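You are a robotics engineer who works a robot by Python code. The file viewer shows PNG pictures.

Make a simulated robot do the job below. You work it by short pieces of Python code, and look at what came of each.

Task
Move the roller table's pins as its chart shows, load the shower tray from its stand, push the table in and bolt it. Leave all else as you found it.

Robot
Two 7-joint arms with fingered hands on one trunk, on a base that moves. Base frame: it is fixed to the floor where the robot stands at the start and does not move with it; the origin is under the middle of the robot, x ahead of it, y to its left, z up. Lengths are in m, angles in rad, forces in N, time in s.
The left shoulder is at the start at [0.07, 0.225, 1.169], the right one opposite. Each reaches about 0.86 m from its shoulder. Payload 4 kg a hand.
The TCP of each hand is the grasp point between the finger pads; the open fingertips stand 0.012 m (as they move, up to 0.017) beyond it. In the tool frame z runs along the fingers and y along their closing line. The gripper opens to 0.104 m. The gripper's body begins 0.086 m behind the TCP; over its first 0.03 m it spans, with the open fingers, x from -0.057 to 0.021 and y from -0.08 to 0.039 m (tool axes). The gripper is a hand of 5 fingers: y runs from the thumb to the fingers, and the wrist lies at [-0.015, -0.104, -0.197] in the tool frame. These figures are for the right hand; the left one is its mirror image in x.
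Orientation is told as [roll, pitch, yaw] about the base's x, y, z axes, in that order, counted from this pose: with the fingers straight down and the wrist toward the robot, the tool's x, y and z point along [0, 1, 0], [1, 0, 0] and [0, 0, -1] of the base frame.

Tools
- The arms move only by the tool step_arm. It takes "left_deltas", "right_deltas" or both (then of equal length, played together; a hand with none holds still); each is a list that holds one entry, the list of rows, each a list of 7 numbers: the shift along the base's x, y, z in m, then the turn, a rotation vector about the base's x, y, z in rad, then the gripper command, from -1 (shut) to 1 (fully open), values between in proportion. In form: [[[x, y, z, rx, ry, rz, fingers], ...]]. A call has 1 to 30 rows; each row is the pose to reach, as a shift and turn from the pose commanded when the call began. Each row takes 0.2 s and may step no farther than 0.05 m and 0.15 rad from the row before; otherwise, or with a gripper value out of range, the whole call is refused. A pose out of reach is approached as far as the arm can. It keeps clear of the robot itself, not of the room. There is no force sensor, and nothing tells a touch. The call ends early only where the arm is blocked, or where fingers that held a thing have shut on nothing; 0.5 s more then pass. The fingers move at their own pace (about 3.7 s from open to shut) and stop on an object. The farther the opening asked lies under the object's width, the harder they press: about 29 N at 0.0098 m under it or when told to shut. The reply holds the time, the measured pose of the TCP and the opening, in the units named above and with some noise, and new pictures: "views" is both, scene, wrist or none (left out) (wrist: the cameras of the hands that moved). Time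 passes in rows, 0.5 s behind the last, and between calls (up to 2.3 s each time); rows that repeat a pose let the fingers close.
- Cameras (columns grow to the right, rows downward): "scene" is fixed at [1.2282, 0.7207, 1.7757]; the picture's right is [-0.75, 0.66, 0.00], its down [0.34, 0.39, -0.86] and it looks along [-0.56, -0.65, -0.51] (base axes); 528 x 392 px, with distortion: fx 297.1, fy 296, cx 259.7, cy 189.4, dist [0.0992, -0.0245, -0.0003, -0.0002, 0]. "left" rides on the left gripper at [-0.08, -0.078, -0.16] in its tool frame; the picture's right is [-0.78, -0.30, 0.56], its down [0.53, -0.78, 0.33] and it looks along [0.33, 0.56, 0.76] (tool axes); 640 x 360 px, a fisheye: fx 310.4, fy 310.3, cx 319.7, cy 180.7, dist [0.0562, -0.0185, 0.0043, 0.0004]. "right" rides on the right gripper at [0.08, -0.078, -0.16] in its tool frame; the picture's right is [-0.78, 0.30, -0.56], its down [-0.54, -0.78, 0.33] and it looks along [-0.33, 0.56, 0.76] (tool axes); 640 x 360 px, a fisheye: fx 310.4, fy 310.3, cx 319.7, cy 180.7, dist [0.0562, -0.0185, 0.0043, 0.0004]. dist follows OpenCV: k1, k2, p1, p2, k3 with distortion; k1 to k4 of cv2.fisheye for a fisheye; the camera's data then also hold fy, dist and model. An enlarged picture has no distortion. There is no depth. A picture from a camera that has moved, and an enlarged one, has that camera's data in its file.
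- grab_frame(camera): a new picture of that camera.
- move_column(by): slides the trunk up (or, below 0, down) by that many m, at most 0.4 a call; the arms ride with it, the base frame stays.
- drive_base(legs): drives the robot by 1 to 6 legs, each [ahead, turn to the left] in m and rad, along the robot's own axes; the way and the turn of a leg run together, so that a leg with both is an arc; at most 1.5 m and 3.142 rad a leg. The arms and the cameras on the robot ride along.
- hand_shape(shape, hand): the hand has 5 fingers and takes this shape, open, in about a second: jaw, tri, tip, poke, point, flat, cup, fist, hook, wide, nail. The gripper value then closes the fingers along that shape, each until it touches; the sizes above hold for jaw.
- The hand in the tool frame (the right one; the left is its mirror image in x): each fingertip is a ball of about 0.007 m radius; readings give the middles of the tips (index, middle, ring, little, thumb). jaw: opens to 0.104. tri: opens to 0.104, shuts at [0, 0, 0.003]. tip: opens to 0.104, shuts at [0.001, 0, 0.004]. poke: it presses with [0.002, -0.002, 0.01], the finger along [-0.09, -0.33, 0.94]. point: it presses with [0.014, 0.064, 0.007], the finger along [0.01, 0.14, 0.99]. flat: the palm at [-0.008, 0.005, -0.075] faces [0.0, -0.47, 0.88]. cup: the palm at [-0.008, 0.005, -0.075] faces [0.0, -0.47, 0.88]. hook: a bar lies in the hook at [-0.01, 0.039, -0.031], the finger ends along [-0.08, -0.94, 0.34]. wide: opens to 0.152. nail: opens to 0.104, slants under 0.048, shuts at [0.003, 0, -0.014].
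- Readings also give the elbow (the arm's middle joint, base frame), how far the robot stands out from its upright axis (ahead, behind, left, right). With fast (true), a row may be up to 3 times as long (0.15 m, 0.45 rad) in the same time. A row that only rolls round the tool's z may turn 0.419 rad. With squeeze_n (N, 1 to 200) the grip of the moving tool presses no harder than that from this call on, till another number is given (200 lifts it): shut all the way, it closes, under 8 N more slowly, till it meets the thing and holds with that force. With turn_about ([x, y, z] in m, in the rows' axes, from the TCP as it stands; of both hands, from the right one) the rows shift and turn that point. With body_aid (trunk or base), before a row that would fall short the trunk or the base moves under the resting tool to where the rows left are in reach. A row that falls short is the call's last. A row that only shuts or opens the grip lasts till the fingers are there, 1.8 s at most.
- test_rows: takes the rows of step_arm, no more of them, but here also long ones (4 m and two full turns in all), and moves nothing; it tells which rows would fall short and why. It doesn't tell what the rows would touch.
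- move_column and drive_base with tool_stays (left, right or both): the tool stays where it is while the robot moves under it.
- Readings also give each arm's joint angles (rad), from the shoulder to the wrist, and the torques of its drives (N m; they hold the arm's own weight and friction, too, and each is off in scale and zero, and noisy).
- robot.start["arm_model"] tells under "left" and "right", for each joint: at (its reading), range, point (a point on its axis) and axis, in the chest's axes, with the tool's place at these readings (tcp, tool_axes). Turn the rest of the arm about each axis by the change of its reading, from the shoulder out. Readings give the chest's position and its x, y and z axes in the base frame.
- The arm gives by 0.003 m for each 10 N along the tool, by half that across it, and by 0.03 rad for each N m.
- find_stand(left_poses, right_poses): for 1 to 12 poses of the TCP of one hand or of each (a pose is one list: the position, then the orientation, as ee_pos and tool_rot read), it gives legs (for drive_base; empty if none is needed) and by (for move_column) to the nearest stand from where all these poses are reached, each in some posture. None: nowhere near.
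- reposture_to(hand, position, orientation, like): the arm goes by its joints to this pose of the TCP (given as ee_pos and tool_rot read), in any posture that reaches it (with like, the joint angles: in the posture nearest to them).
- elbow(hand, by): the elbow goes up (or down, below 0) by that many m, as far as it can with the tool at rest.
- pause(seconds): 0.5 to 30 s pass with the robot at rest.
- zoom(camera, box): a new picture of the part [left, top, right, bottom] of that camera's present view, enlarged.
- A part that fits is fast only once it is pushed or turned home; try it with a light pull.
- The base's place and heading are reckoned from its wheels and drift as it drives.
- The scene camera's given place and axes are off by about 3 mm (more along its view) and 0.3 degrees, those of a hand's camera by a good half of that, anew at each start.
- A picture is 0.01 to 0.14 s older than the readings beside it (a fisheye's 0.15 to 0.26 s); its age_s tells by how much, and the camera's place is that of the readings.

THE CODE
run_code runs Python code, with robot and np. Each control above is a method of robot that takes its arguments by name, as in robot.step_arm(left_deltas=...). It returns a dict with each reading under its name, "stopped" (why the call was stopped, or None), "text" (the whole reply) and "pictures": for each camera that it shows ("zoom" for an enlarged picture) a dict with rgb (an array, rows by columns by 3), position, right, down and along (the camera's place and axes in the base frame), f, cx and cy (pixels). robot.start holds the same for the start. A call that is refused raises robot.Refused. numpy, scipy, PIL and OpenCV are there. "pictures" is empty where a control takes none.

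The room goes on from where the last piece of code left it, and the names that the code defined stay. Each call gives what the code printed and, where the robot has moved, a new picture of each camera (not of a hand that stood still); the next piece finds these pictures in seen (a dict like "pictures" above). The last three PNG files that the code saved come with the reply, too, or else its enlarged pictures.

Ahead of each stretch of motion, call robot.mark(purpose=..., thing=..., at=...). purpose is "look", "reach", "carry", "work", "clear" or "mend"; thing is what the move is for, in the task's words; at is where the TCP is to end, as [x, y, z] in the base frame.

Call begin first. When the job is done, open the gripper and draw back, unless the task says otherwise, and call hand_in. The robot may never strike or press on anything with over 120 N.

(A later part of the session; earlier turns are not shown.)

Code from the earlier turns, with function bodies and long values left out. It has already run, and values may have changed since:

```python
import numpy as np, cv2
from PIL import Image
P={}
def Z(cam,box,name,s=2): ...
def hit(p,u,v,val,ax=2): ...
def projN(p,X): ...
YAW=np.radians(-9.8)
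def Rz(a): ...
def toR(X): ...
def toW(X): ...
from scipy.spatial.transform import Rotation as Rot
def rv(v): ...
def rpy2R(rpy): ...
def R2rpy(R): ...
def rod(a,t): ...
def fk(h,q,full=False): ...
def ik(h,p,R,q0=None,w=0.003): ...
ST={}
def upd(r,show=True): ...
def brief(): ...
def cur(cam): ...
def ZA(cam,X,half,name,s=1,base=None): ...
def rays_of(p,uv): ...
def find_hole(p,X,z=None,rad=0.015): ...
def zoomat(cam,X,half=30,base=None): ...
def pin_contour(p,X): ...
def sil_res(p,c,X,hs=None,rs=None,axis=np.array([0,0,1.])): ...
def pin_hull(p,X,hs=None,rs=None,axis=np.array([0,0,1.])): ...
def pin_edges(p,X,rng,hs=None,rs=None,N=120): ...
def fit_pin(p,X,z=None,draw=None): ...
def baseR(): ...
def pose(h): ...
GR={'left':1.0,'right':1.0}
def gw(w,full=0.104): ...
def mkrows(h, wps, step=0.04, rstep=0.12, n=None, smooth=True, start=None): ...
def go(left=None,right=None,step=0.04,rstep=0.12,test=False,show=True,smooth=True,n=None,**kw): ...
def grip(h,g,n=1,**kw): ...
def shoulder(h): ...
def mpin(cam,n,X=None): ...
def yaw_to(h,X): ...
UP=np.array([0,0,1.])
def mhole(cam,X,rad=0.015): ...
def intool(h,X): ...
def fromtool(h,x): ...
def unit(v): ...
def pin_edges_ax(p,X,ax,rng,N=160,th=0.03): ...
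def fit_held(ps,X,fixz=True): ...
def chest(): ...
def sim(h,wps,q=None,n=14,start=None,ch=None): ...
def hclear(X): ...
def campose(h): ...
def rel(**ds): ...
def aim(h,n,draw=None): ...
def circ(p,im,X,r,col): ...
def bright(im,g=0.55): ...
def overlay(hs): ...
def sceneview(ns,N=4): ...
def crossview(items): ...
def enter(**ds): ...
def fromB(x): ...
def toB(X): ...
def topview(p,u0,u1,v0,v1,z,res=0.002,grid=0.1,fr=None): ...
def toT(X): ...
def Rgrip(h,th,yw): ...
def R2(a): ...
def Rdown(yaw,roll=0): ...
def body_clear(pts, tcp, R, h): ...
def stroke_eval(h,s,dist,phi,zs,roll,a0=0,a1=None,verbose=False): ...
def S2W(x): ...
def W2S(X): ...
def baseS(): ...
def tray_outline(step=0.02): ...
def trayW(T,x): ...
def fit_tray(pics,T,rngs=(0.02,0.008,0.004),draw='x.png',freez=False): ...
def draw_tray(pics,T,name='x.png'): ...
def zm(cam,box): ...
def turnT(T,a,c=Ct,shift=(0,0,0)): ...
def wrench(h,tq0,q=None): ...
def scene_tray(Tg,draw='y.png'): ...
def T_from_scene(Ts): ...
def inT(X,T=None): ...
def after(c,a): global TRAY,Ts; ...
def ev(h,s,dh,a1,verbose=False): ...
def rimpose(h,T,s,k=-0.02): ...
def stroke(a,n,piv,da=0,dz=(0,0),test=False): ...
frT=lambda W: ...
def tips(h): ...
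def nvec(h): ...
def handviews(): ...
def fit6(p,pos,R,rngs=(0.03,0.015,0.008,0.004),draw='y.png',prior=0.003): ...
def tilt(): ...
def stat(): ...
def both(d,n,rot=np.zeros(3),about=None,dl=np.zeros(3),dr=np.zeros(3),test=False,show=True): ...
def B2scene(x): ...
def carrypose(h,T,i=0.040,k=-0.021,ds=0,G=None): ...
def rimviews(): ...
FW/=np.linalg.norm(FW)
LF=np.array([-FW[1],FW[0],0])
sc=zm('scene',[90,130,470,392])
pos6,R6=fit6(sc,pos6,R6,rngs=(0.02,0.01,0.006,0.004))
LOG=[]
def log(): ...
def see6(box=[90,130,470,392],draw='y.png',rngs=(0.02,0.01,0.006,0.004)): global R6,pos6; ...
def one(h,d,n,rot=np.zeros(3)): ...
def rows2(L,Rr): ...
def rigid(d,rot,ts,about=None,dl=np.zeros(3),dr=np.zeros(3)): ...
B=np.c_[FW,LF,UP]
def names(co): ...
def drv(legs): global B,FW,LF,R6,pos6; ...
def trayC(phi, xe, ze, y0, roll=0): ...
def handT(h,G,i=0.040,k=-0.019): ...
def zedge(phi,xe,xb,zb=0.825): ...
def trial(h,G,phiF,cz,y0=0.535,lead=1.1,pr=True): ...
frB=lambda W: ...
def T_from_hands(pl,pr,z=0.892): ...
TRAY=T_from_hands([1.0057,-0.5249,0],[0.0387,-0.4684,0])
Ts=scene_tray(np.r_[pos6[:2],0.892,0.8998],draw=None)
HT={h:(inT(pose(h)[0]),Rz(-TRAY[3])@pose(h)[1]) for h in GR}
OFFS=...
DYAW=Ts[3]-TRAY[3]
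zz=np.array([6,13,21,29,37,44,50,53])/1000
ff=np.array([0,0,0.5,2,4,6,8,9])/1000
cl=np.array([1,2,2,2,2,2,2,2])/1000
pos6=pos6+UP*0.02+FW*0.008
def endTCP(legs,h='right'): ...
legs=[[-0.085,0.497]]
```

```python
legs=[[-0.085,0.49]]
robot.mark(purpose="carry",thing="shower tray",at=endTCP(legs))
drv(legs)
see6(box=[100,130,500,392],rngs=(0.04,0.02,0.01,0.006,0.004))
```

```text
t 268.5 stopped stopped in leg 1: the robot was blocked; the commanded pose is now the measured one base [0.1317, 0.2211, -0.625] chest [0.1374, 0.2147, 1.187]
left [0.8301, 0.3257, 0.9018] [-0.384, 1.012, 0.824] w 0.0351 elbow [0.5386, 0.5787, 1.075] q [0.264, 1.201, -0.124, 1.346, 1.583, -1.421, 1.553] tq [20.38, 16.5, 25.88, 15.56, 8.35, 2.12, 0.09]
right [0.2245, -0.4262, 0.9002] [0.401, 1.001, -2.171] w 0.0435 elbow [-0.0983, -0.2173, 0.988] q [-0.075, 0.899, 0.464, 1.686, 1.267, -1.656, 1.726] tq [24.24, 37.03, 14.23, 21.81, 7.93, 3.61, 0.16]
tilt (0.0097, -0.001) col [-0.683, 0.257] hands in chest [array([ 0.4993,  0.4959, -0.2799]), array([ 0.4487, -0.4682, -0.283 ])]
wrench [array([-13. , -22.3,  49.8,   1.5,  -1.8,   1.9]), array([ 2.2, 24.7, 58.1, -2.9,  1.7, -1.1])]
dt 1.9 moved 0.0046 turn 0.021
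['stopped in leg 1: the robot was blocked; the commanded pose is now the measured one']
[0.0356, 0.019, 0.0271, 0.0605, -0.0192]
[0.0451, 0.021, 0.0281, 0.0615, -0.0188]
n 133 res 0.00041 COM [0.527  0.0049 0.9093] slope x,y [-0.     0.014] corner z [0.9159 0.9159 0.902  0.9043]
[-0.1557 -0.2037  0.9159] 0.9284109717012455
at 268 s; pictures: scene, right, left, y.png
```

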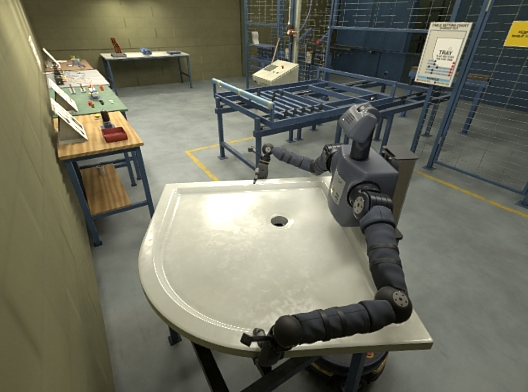

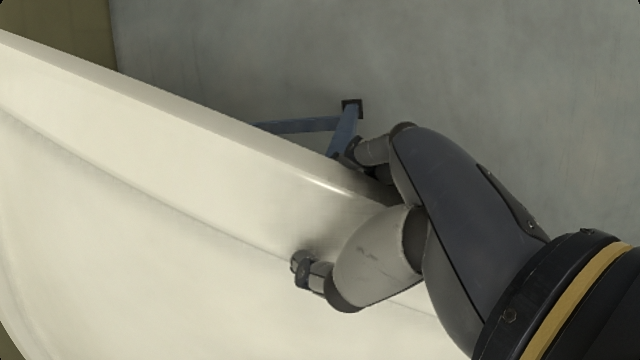

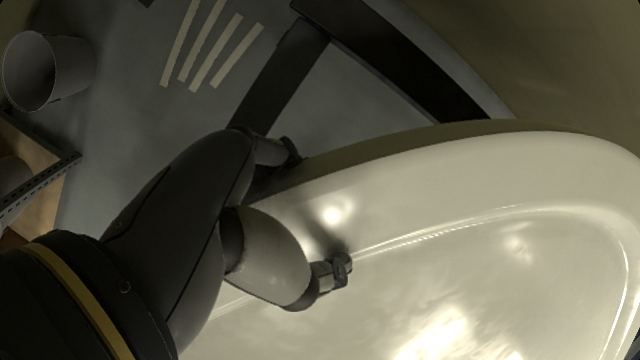

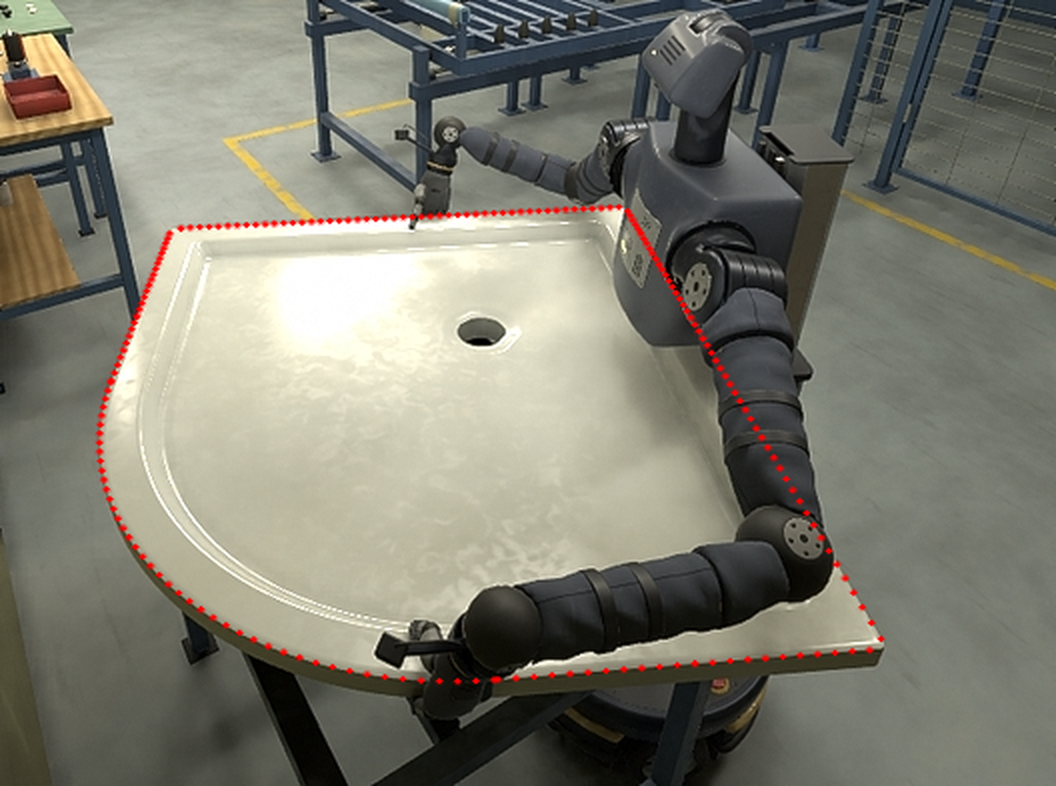

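```python
legs=[[-0.03,0.11]]
robot.mark(purpose="carry",thing="shower tray",at=endTCP(legs))
drv(legs)
see6(box=[100,130,500,392],rngs=(0.04,0.02,0.01,0.006,0.004))
```

```text
t 270.6 stopped stopped in leg 1: the robot was blocked; the commanded pose is now the measured one base [0.1316, 0.2194, -0.615] chest [0.1346, 0.2159, 1.1877]
left [0.8287, 0.3356, 0.8955] [-0.424, 1.049, 0.788] w 0.0337 elbow [0.53, 0.5858, 1.0731] q [0.246, 1.183, -0.108, 1.304, 1.618, -1.417, 1.497] tq [13.26, 14.14, 16.25, 13.4, 5.6, -0.63, 0.36]
right [0.2281, -0.4258, 0.8936] [0.457, 1.045, -2.099] w 0.0426 elbow [-0.093, -0.2146, 0.9869] q [-0.08, 0.876, 0.478, 1.649, 1.295, -1.639, 1.672] tq [15.46, 31.37, 9.43, 18.05, 6.19, 0.22, 0.69]
tilt (0.0082, 0.0002) col [-0.683, 0.257] hands in chest [array([ 0.4997,  0.4987, -0.2882]), array([ 0.4495, -0.4698, -0.2903])]
wrench [array([-14.8, -23.7,  33.7,   2.5,  -0.3,   2.1]), array([-9. , 24.7, 42.7, -2.9,  1.7, -2. ])]
dt 2.1 moved 0.0017 turn 0.01
['stopped in leg 1: the robot was blocked; the commanded pose is now the measured one']
[0.0356, 0.0193, 0.0258, 0.0587, -0.0179]
[0.0451, 0.0201, 0.0258, 0.0602, -0.0157]
n 132 res 0.00045 COM [0.531  0.0089 0.908 ] slope x,y [-0.0002  0.0167] corner z [0.9159 0.9157 0.8993 0.9019]
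[-0.1496 -0.2081  0.9159] 0.9397791088566113
at 271 s; pictures: scene, right, left, y.png
```

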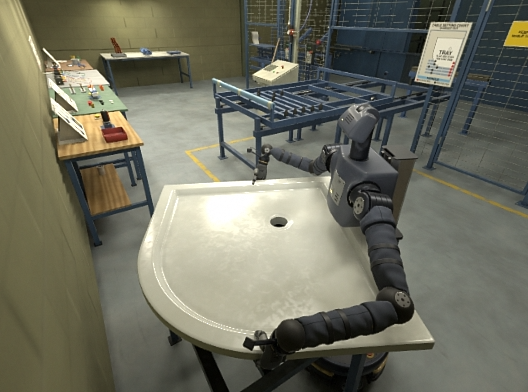

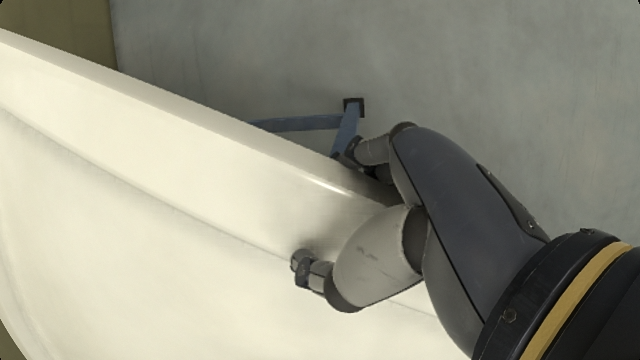

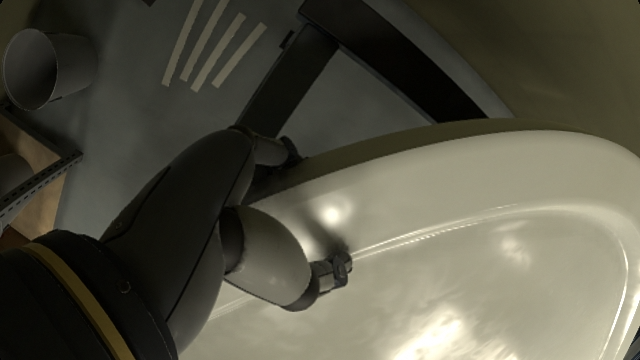

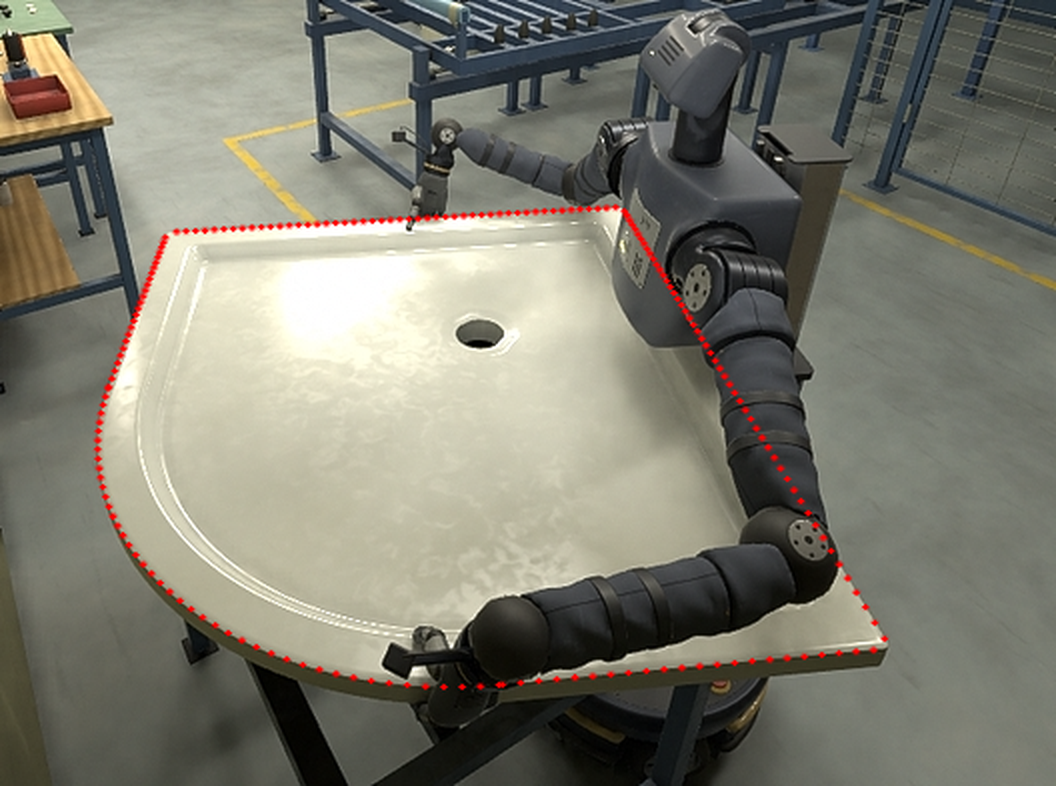

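```python
r_=robot.grab_frame(camera='scene');print(r_['text'])
see6(box=[100,130,500,392],rngs=(0.04,0.02,0.01,0.006,0.004));Z('scene',[280,320,420,392],'s1',2);Z('scene',[330,170,440,270],'s2',2)
```

```text
taken
n 132 res 0.00045 COM [0.531  0.0089 0.9079] slope x,y [-0.0003  0.0166] corner z [0.9158 0.9156 0.8993 0.9018]
[-0.1496 -0.2082  0.9158] 0.939912751849574
at 271 s; pictures: y.png, s1.png, s2.png
```

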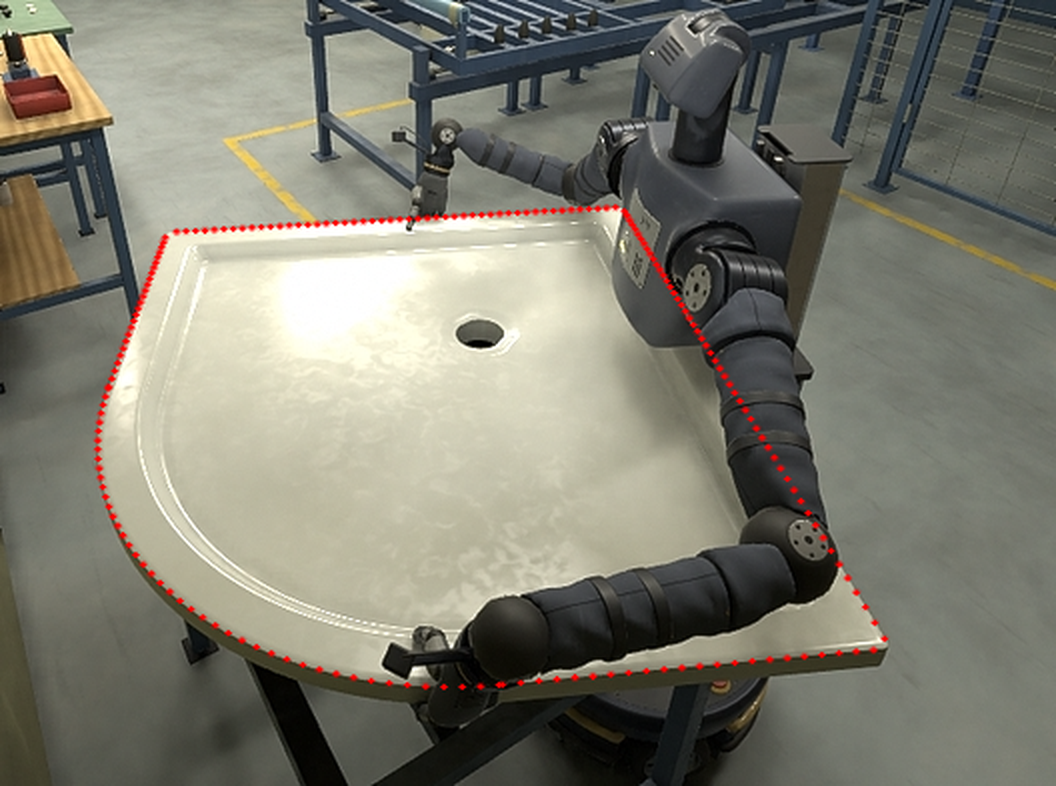

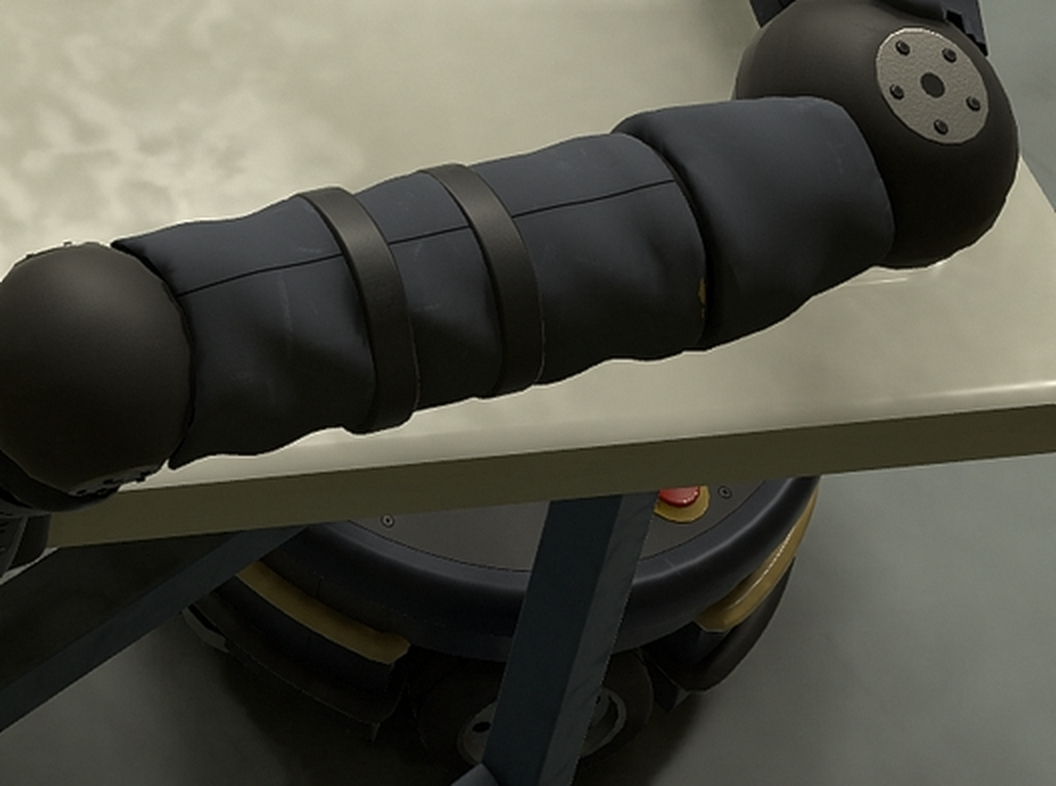

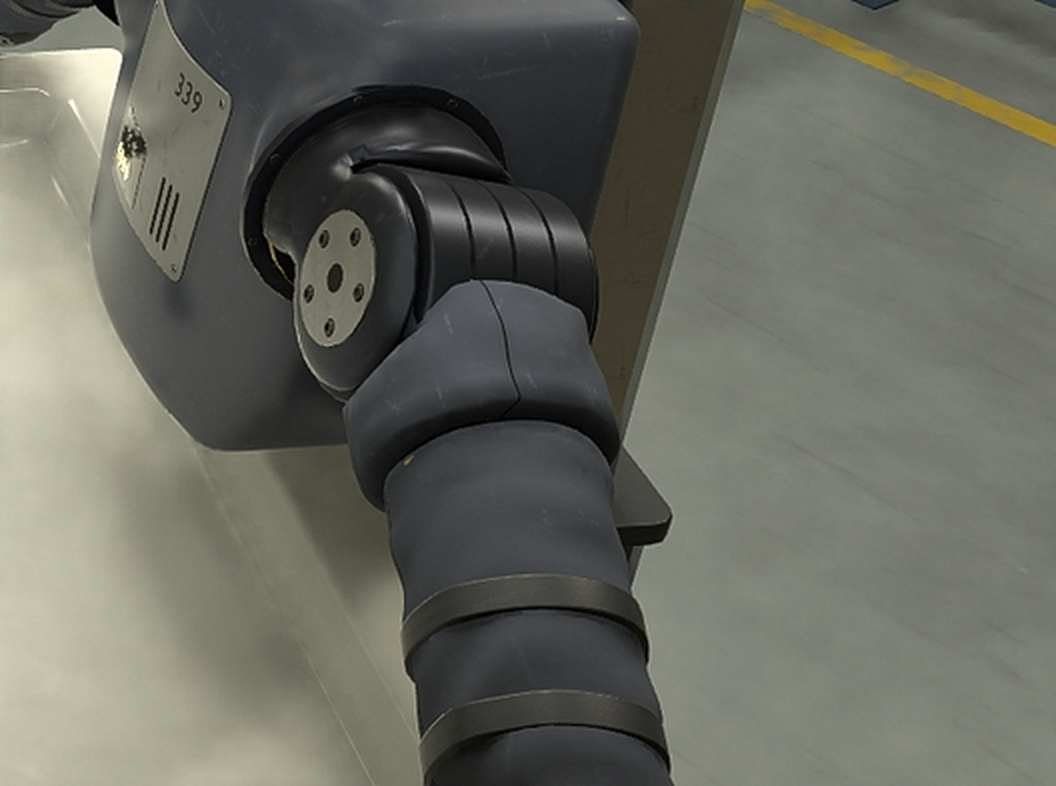

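```python
robot.mark(purpose="mend",thing="shower tray",at=[float(x) for x in pose('right')[0]-UP*0.015])
ts=np.array([0.5,0.8,1.0])
rows2([np.r_[-UP*0.020*t_,FW*0.12*t_] for t_ in ts],[np.r_[-UP*0.020*t_,-FW*0.13*t_] for t_ in ts])
see6(box=[100,130,500,392],rngs=(0.04,0.02,0.01,0.006,0.004))
Ts=np.r_[pos6[:2],0.892,np.arctan2(R6[1,0],R6[0,0])]
def trayRob():
    # tray pose (scene fit) in the robot's floor frame
    b_=ST['robot x, y, heading'];Q=Rz(-(b_[2]+DYAW));return Q@(pos6-np.r_[b_[:2],0]-OFFS-np.array([0.0016,0.003,0.0015])),Q@R6
def handRob(h):
    b_=ST['robot x, y, heading'];Q=Rz(-b_[2]);return Q@(pose(h)[0]-np.r_[b_[:2],0]),Q@pose(h)[1]
def relstat():
    pt,Rt=trayRob();print('robot in tray',-Rt.T@pt,'tray yaw',np.arctan2(Rt[1,0],Rt[0,0])-np.pi/2,'pitch',np.degrees(-np.arcsin(Rt[2,1])))
    for h in GR:
        p_,R_=handRob(h);print(h,'in tray',Rt.T@(p_-pt),'rot vs nominal',Rz(np.pi/2)@Rot.from_matrix(Rt.T@R_@HT[h][1].T).as_rotvec(),[t[1] for t in ST[h+'_fingertips']])
relstat();handviews()
```

```text
t 271.7 stopped None base [0.1312, 0.2196, -0.615] chest [0.1288, 0.2213, 1.1889]
left [0.8236, 0.3403, 0.882] [-0.439, 0.986, 0.788] w 0.0357 elbow [0.5258, 0.5873, 1.0691] q [0.195, 1.189, -0.112, 1.347, 1.569, -1.342, 1.522] tq [9.7, 10.24, 9.65, 9.18, 1.94, 0.77, -0.43]
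right [0.2215, -0.4235, 0.8815] [0.478, 0.959, -2.09] w 0.0453 elbow [-0.097, -0.2078, 0.981] q [-0.119, 0.867, 0.464, 1.689, 1.216, -1.581, 1.672] tq [9.0, 23.09, 3.25, 11.1, 1.63, 0.51, -0.83]
tilt (0.0013, -0.0005) col [-0.683, 0.257] hands in chest [array([ 0.4985,  0.499 , -0.306 ]), array([ 0.4489, -0.4723, -0.3071])]
wrench [array([ -1.5, -15.8,  11.8,   2.4,  -0.2,   0.6]), array([-0.8, 15.3, 10.4, -2.6,  0.3, -0.4])]
n 133 res 0.00035 COM [0.5222 0.0088 0.8895] slope x,y [-0.0053  0.0015] corner z [0.8928 0.8873 0.8914 0.8869]
[-0.1583 -0.2073  0.8928] 0.9408405027741605
robot in tray [ 0.5186 -0.0309 -0.8886] tray yaw 0.0035224293162077203 pitch -0.08461163152356925
left in tray [ 1.0102 -0.5272 -0.0032] rot vs nominal [-0.0345 -0.0255 -0.0153] [0.0334, 0.0158, 0.0214, 0.0572, -0.021]
right in tray [ 0.0392 -0.4727 -0.0089] rot vs nominal [ 0.0419 -0.0544  0.0096] [0.0438, 0.0182, 0.0249, 0.0559, -0.0214]
at 272 s; pictures: scene, right, left, y.png, x.png
```

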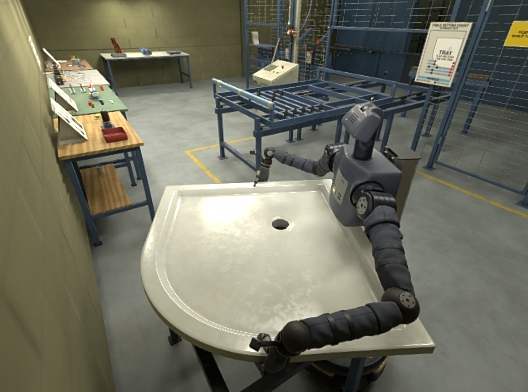

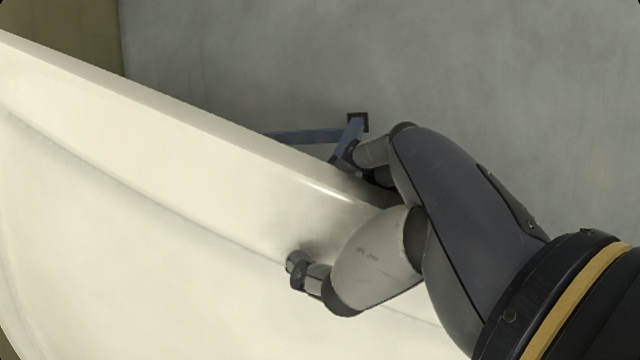

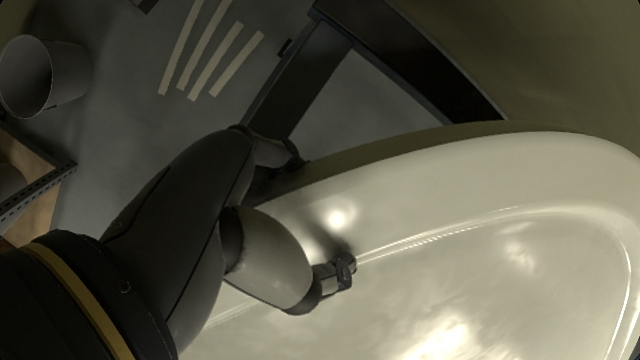

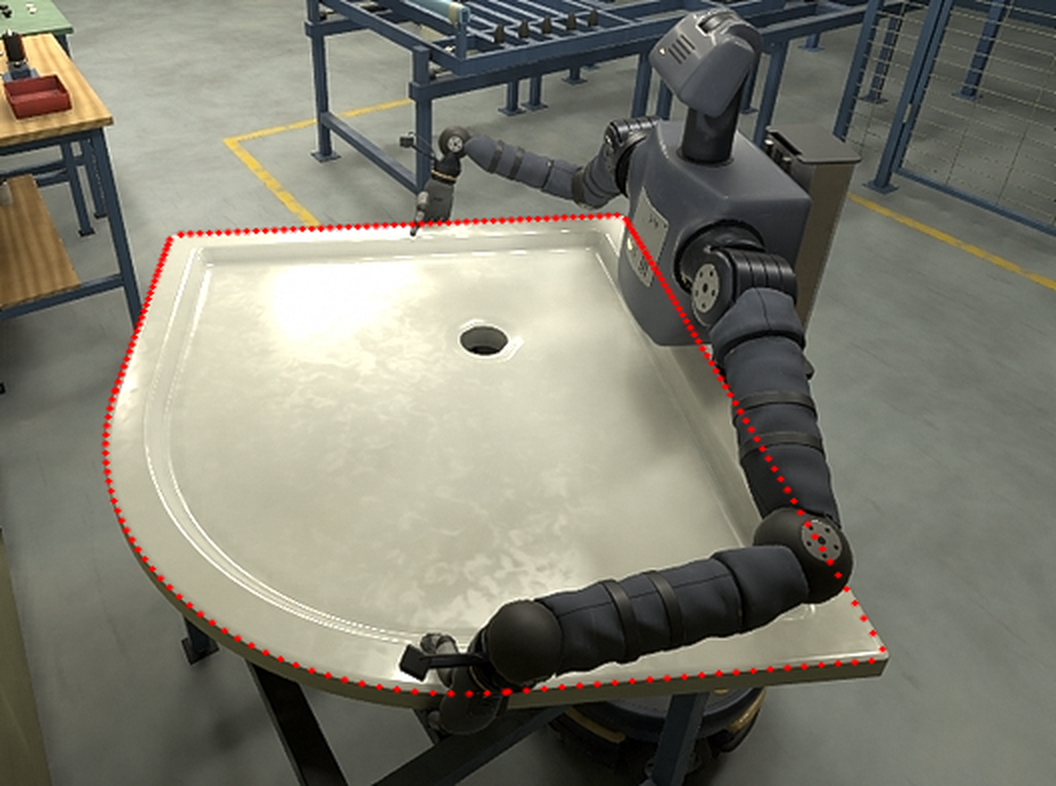

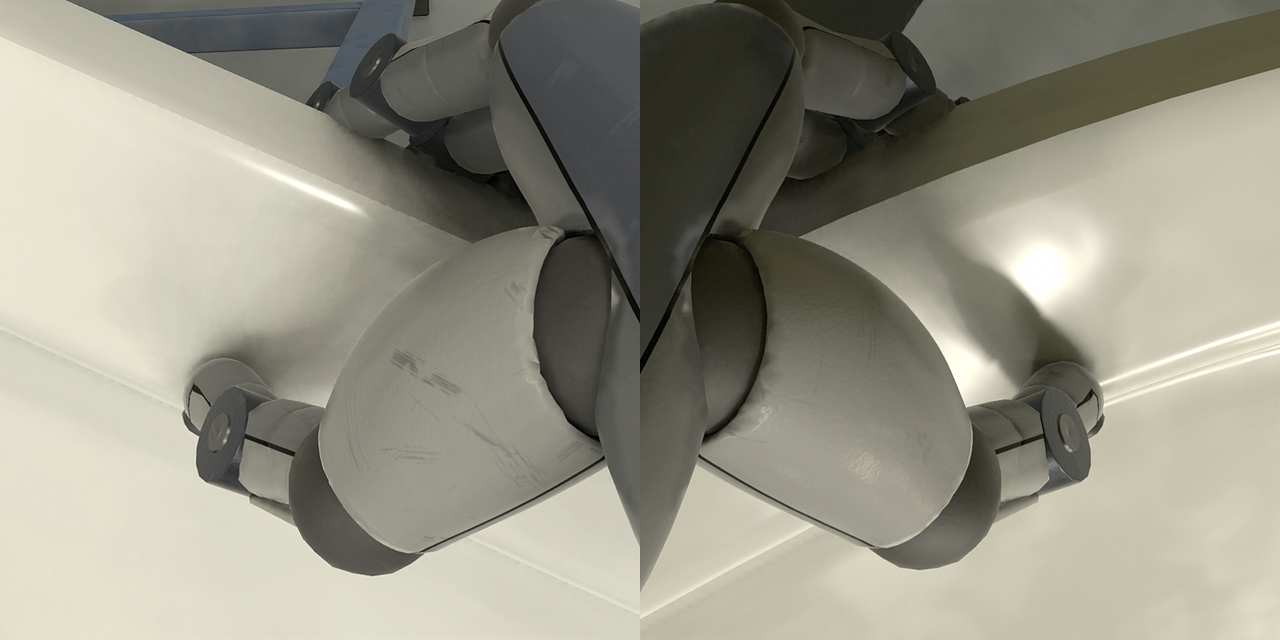

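```python
def setB():
    global FW,LF,B
    a_=ST['robot x, y, heading'][2];FW=np.array([np.cos(a_),np.sin(a_),0]);LF=np.array([-FW[1],FW[0],0]);B=np.c_[FW,LF,UP]
def stay(legs):
    upd(robot.drive_base(legs=[[float(a_),float(b_)] for a_,b_ in legs],tool_stays='both'));log();setB();stat()
HOMEH={h:handRob(h)[0] for h in GR}
def follow(home=None):
    # rigid planar move that brings the hands to their home places in the robot's frame
    home=home or HOMEH;b_=ST['robot x, y, heading'];tg={h:Rz(b_[2])@home[h]+np.r_[b_[:2],0] for h in GR}
    a=tg['left']-tg['right'];b=pose('left')[0]-pose('right')[0];dy=np.arctan2(a[1],a[0])-np.arctan2(b[1],b[0]);dy=(dy+np.pi)%(2*np.pi)-np.pi
    d=(tg['left']+tg['right']-pose('left')[0]-pose('right')[0])/2;d[2]=0;return d,dy
def hop(z0=0.0,z1=0.004,top=0.046,test=False):
    d,dy=follow();print('hop',B.T@d,dy)
    ts=np.r_[0,0,(1-np.cos(np.pi*(np.arange(9)+0.6)/8.6))/2,1,1]
    zz=np.r_[z0+(top-z0)*np.array([0.18,0.39,0.62,0.83,0.96,1,1,1,1]),top+(z1-top)*np.array([0.12,0.38,0.72,1])]-z0
    Lr,Rr=rigid(d,UP*dy,ts)
    for r_,z_ in zip(Lr,zz): r_[2]=z_
    for r_,z_ in zip(Rr,zz): r_[2]=z_
    t_=robot.test_rows(left_deltas=[[[*map(float,r_),-1] for r_ in Lr]],right_deltas=[[[*map(float,r_),-1] for r_ in Rr]])['text'];print(t_)
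    if test: return
    global pos6,R6
    C=(pose('left')[0]+pose('right')[0])/2+OFFS;pos6=C+Rz(dy)@(pos6-C)+d;R6=Rz(dy)@R6
    robot.mark(purpose="carry",thing="shower tray",at=[float(x) for x in pose('right')[0]+Rr[-1][:3]])
    rows2(Lr,Rr)
robot.mark(purpose="carry",thing="shower tray",at=[float(x) for x in pose('right')[0]])
stay([[-0.05,0.155]])
hop(test=True)
see6(box=[100,130,500,392]);relstat()
```

```text
t 274.2 stopped None base [0.0845, 0.2451, -0.463] chest [0.0873, 0.2467, 1.1882]
left [0.8244, 0.345, 0.8806] [-0.417, 0.972, 0.808] w 0.0352 elbow [0.513, 0.5437, 1.0385] q [0.808, 0.815, -0.419, 1.0, 1.251, -1.515, 1.429] tq [14.86, -1.78, 5.66, 13.36, 3.82, 0.34, -0.48]
right [0.2245, -0.4203, 0.8788] [0.458, 0.938, -2.108] w 0.045 elbow [-0.0962, -0.2016, 0.9845] q [-0.22, 0.857, 0.642, 1.63, 1.185, -1.585, 1.662] tq [6.75, 26.97, 5.35, 9.88, 0.58, -0.35, -0.57]
tilt (0.003, -0.0021) col [-0.683, 0.257] hands in chest [array([ 0.6169,  0.4173, -0.3049]), array([ 0.4212, -0.5352, -0.3092])]
wrench [array([  0.4, -28.8,  15.3,   3.6,   0.3,   0.5]), array([-6.2, 10.3, 14.5, -2.6,  1. , -0.7])]
hop [-0.0496  0.0689  0.    ] 0.14926826115868908
every row is in reach
left fingertips at the last pose, as now bent (base frame): [[0.763, 0.474, 0.864], [0.741, 0.47, 0.874], [0.728, 0.48, 0.869], [0.728, 0.518, 0.847], [0.744, 0.447, 0.908]]
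right fingertips at the last pose, as now bent (base frame): [[0.266, -0.404, 0.853], [0.259, -0.377, 0.87], [0.244, -0.374, 0.862], [0.213, -0.39, 0.846], [0.28, -0.367, 0.907]]
n 141 res 0.00033 COM [0.5241 0.0111 0.8896] slope x,y [-0.0047  0.0015] corner z [0.8927 0.8877 0.8911 0.8872]
[-0.1561 -0.205   0.8927] 0.9402829372224316
robot in tray [ 0.508   0.0225 -0.8888] tray yaw -0.14903513623552112 pitch -0.08784299367307186
left in tray [ 1.0107 -0.5244 -0.005 ] rot vs nominal [-0.0194 -0.0156 -0.013 ] [0.0325, 0.0158, 0.0187, 0.0558, -0.0224]
right in tray [ 0.0397 -0.473  -0.0115] rot vs nominal [ 0.0195 -0.0445  0.0088] [0.0429, 0.0168, 0.0249, 0.0544, -0.023]
at 274 s; pictures: scene, left, y.png
```

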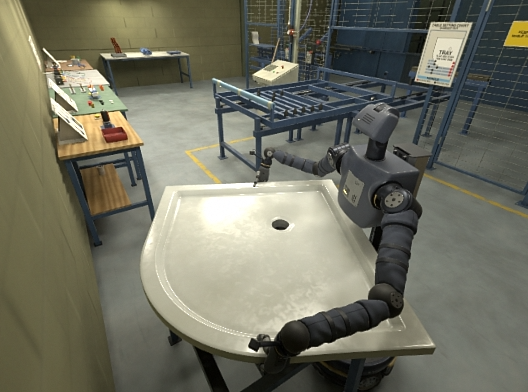

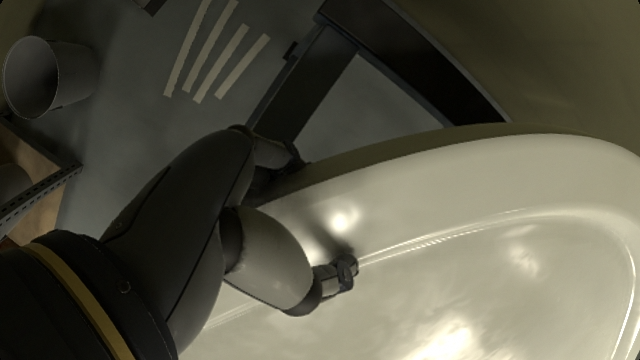

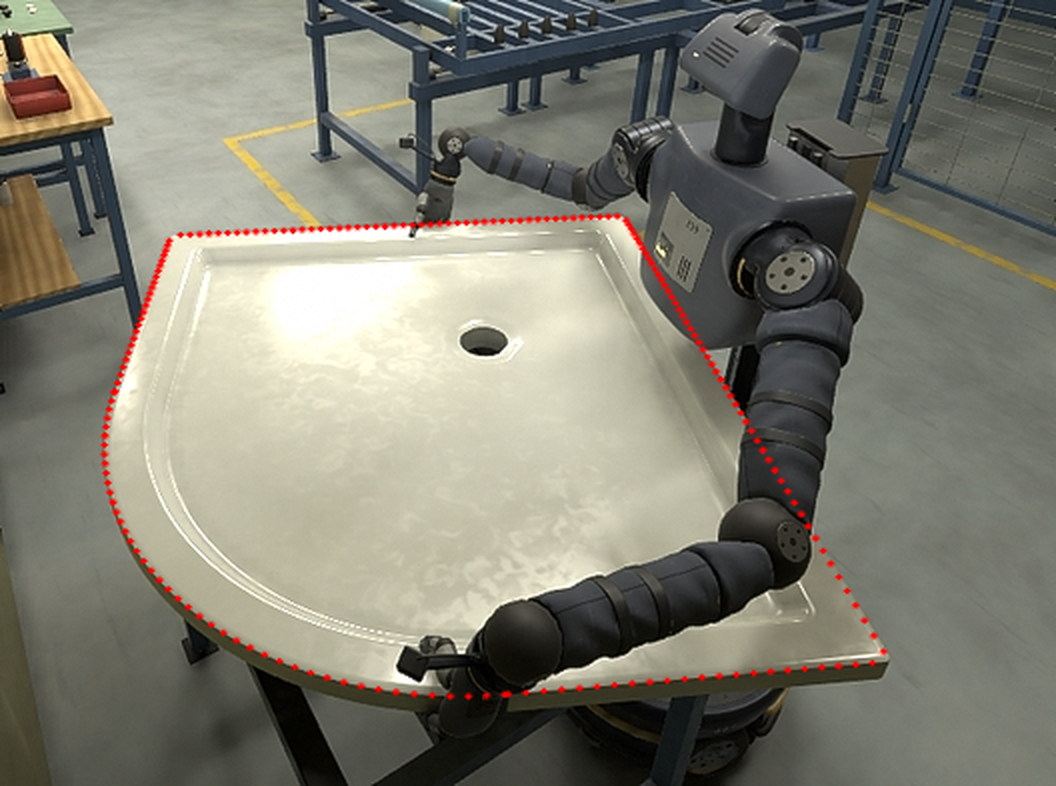

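```python
hop(z1=0.003)
see6(box=[100,130,500,392]);relstat()
```

```text
hop [-0.0496  0.0689  0.    ] 0.14926826115868908
every row is in reach
left fingertips at the last pose, as now bent (base frame): [[0.763, 0.474, 0.863], [0.741, 0.47, 0.873], [0.728, 0.48, 0.868], [0.728, 0.518, 0.846], [0.744, 0.447, 0.907]]
right fingertips at the last pose, as now bent (base frame): [[0.266, -0.404, 0.852], [0.259, -0.377, 0.869], [0.244, -0.374, 0.861], [0.213, -0.39, 0.845], [0.28, -0.367, 0.906]]
t 275.6 stopped stopped in row 5 (right hand): the arm was blocked; the commanded pose is now the measured one base [0.0846, 0.245, -0.463] chest [0.0891, 0.2442, 1.1888]
left [0.82, 0.3449, 0.883] [-0.431, 1.034, 0.789] w 0.0334 elbow [0.51, 0.5478, 1.0395] q [0.792, 0.817, -0.382, 0.972, 1.302, -1.539, 1.398] tq [16.25, 3.88, 8.82, 11.47, 3.57, -0.1, -0.16]
right [0.2199, -0.4221, 0.8837] [0.474, 1.017, -2.093] w 0.043 elbow [-0.0927, -0.2001, 0.9829] q [-0.206, 0.84, 0.675, 1.595, 1.237, -1.618, 1.63] tq [8.56, 28.92, 6.51, 11.75, 2.98, 0.5, -0.49]
tilt (0.0055, 0.0007) col [-0.682, 0.258] hands in chest [array([ 0.6105,  0.4165, -0.3028]), array([ 0.4164, -0.5378, -0.3024])]
wrench [array([ -2.7, -19.9,  20.7,   2.7,   0.5,   0.5]), array([-3.5, 12.7, 20.8, -1.8,  0.6, -0.5])]
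n 138 res 0.00035 COM [0.5205 0.0097 0.8891] slope x,y [-0.0052  0.0016] corner z [0.8924 0.887  0.8908 0.8865]
[-0.1597 -0.2067  0.8924] 0.9417196602791335
robot in tray [ 0.5119  0.0197 -0.8883] tray yaw -0.14759841317881928 pitch -0.09053556888980005
left in tray [ 1.0109 -0.5241 -0.0018] rot vs nominal [-0.0814 -0.0135 -0.0212] [0.0321, 0.0158, 0.0212, 0.0559, -0.0193]
right in tray [ 0.0384 -0.4722 -0.0063] rot vs nominal [ 0.0994 -0.0474  0.0074] [0.0437, 0.0168, 0.0232, 0.0562, -0.0178]
at 276 s; pictures: scene, right, left, y.png
```

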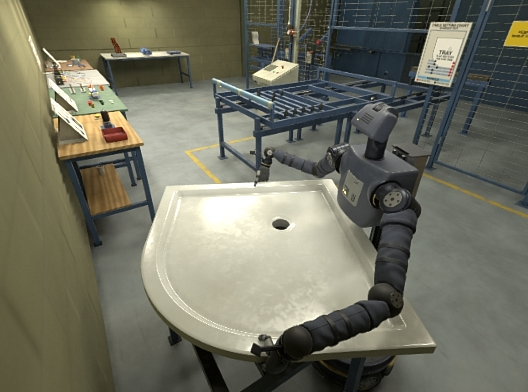

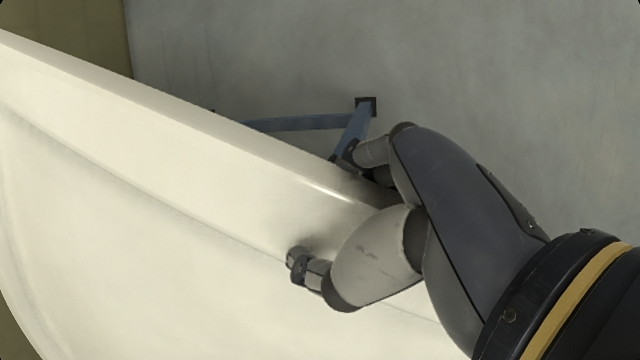

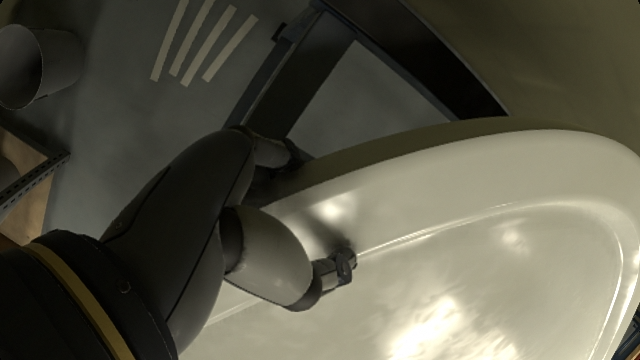

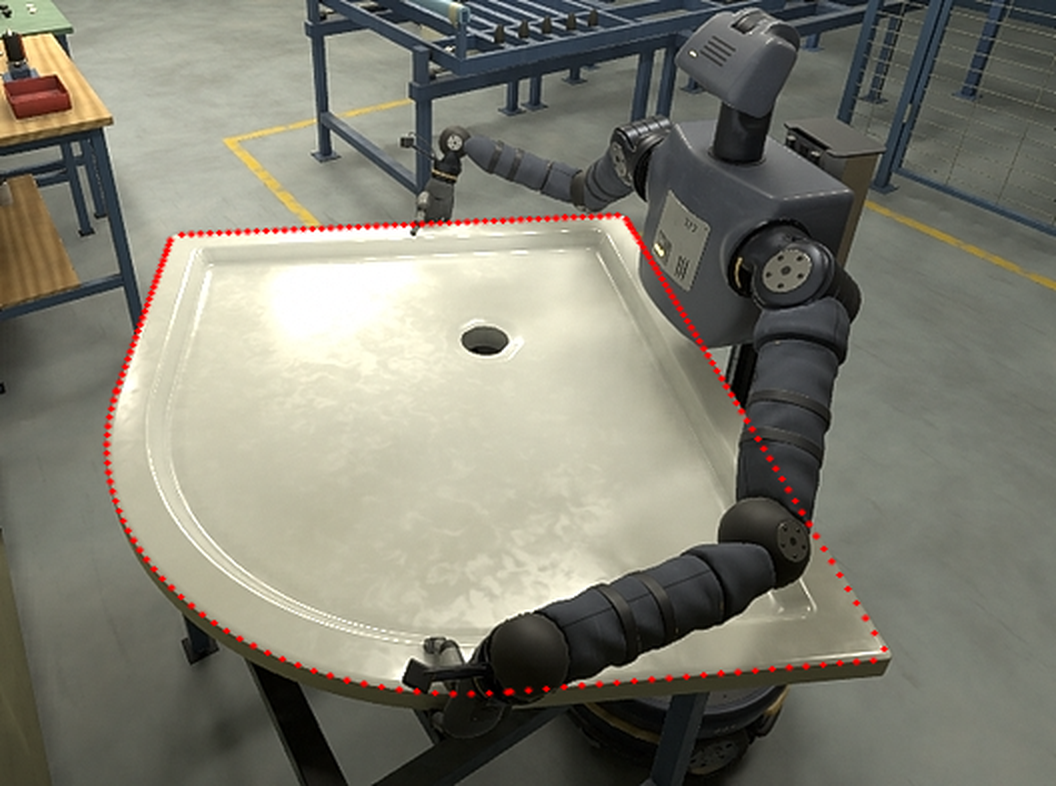

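```python
sb=zm('scene',[120,290,340,392]);Image.fromarray(bright(sb['rgb'],0.5)).resize((1056,786),Image.LANCZOS).save('y.png')
frR=lambda W:np.array(W)@Rz(YAW).T
c1=dict(P['c1']);c1['s']=1
a_=topview(sc,0.15,1.15,0.0,0.7,0.80,res=0.0015,grid=0.1,fr=frR);b2_=topview(c1,0.15,1.15,0.0,0.7,0.80,res=0.0015,grid=0.1,fr=frR)
Image.fromarray(bright(np.hstack([a_,b2_]),0.5)).save('x.png')
lz=zm('left',[100,0,560,300]);Image.fromarray(bright(lz['rgb'],0.5)).resize((1100,1100),Image.LANCZOS).save('z.png')
```

```text
at 276 s; pictures: y.png, x.png, z.png
```

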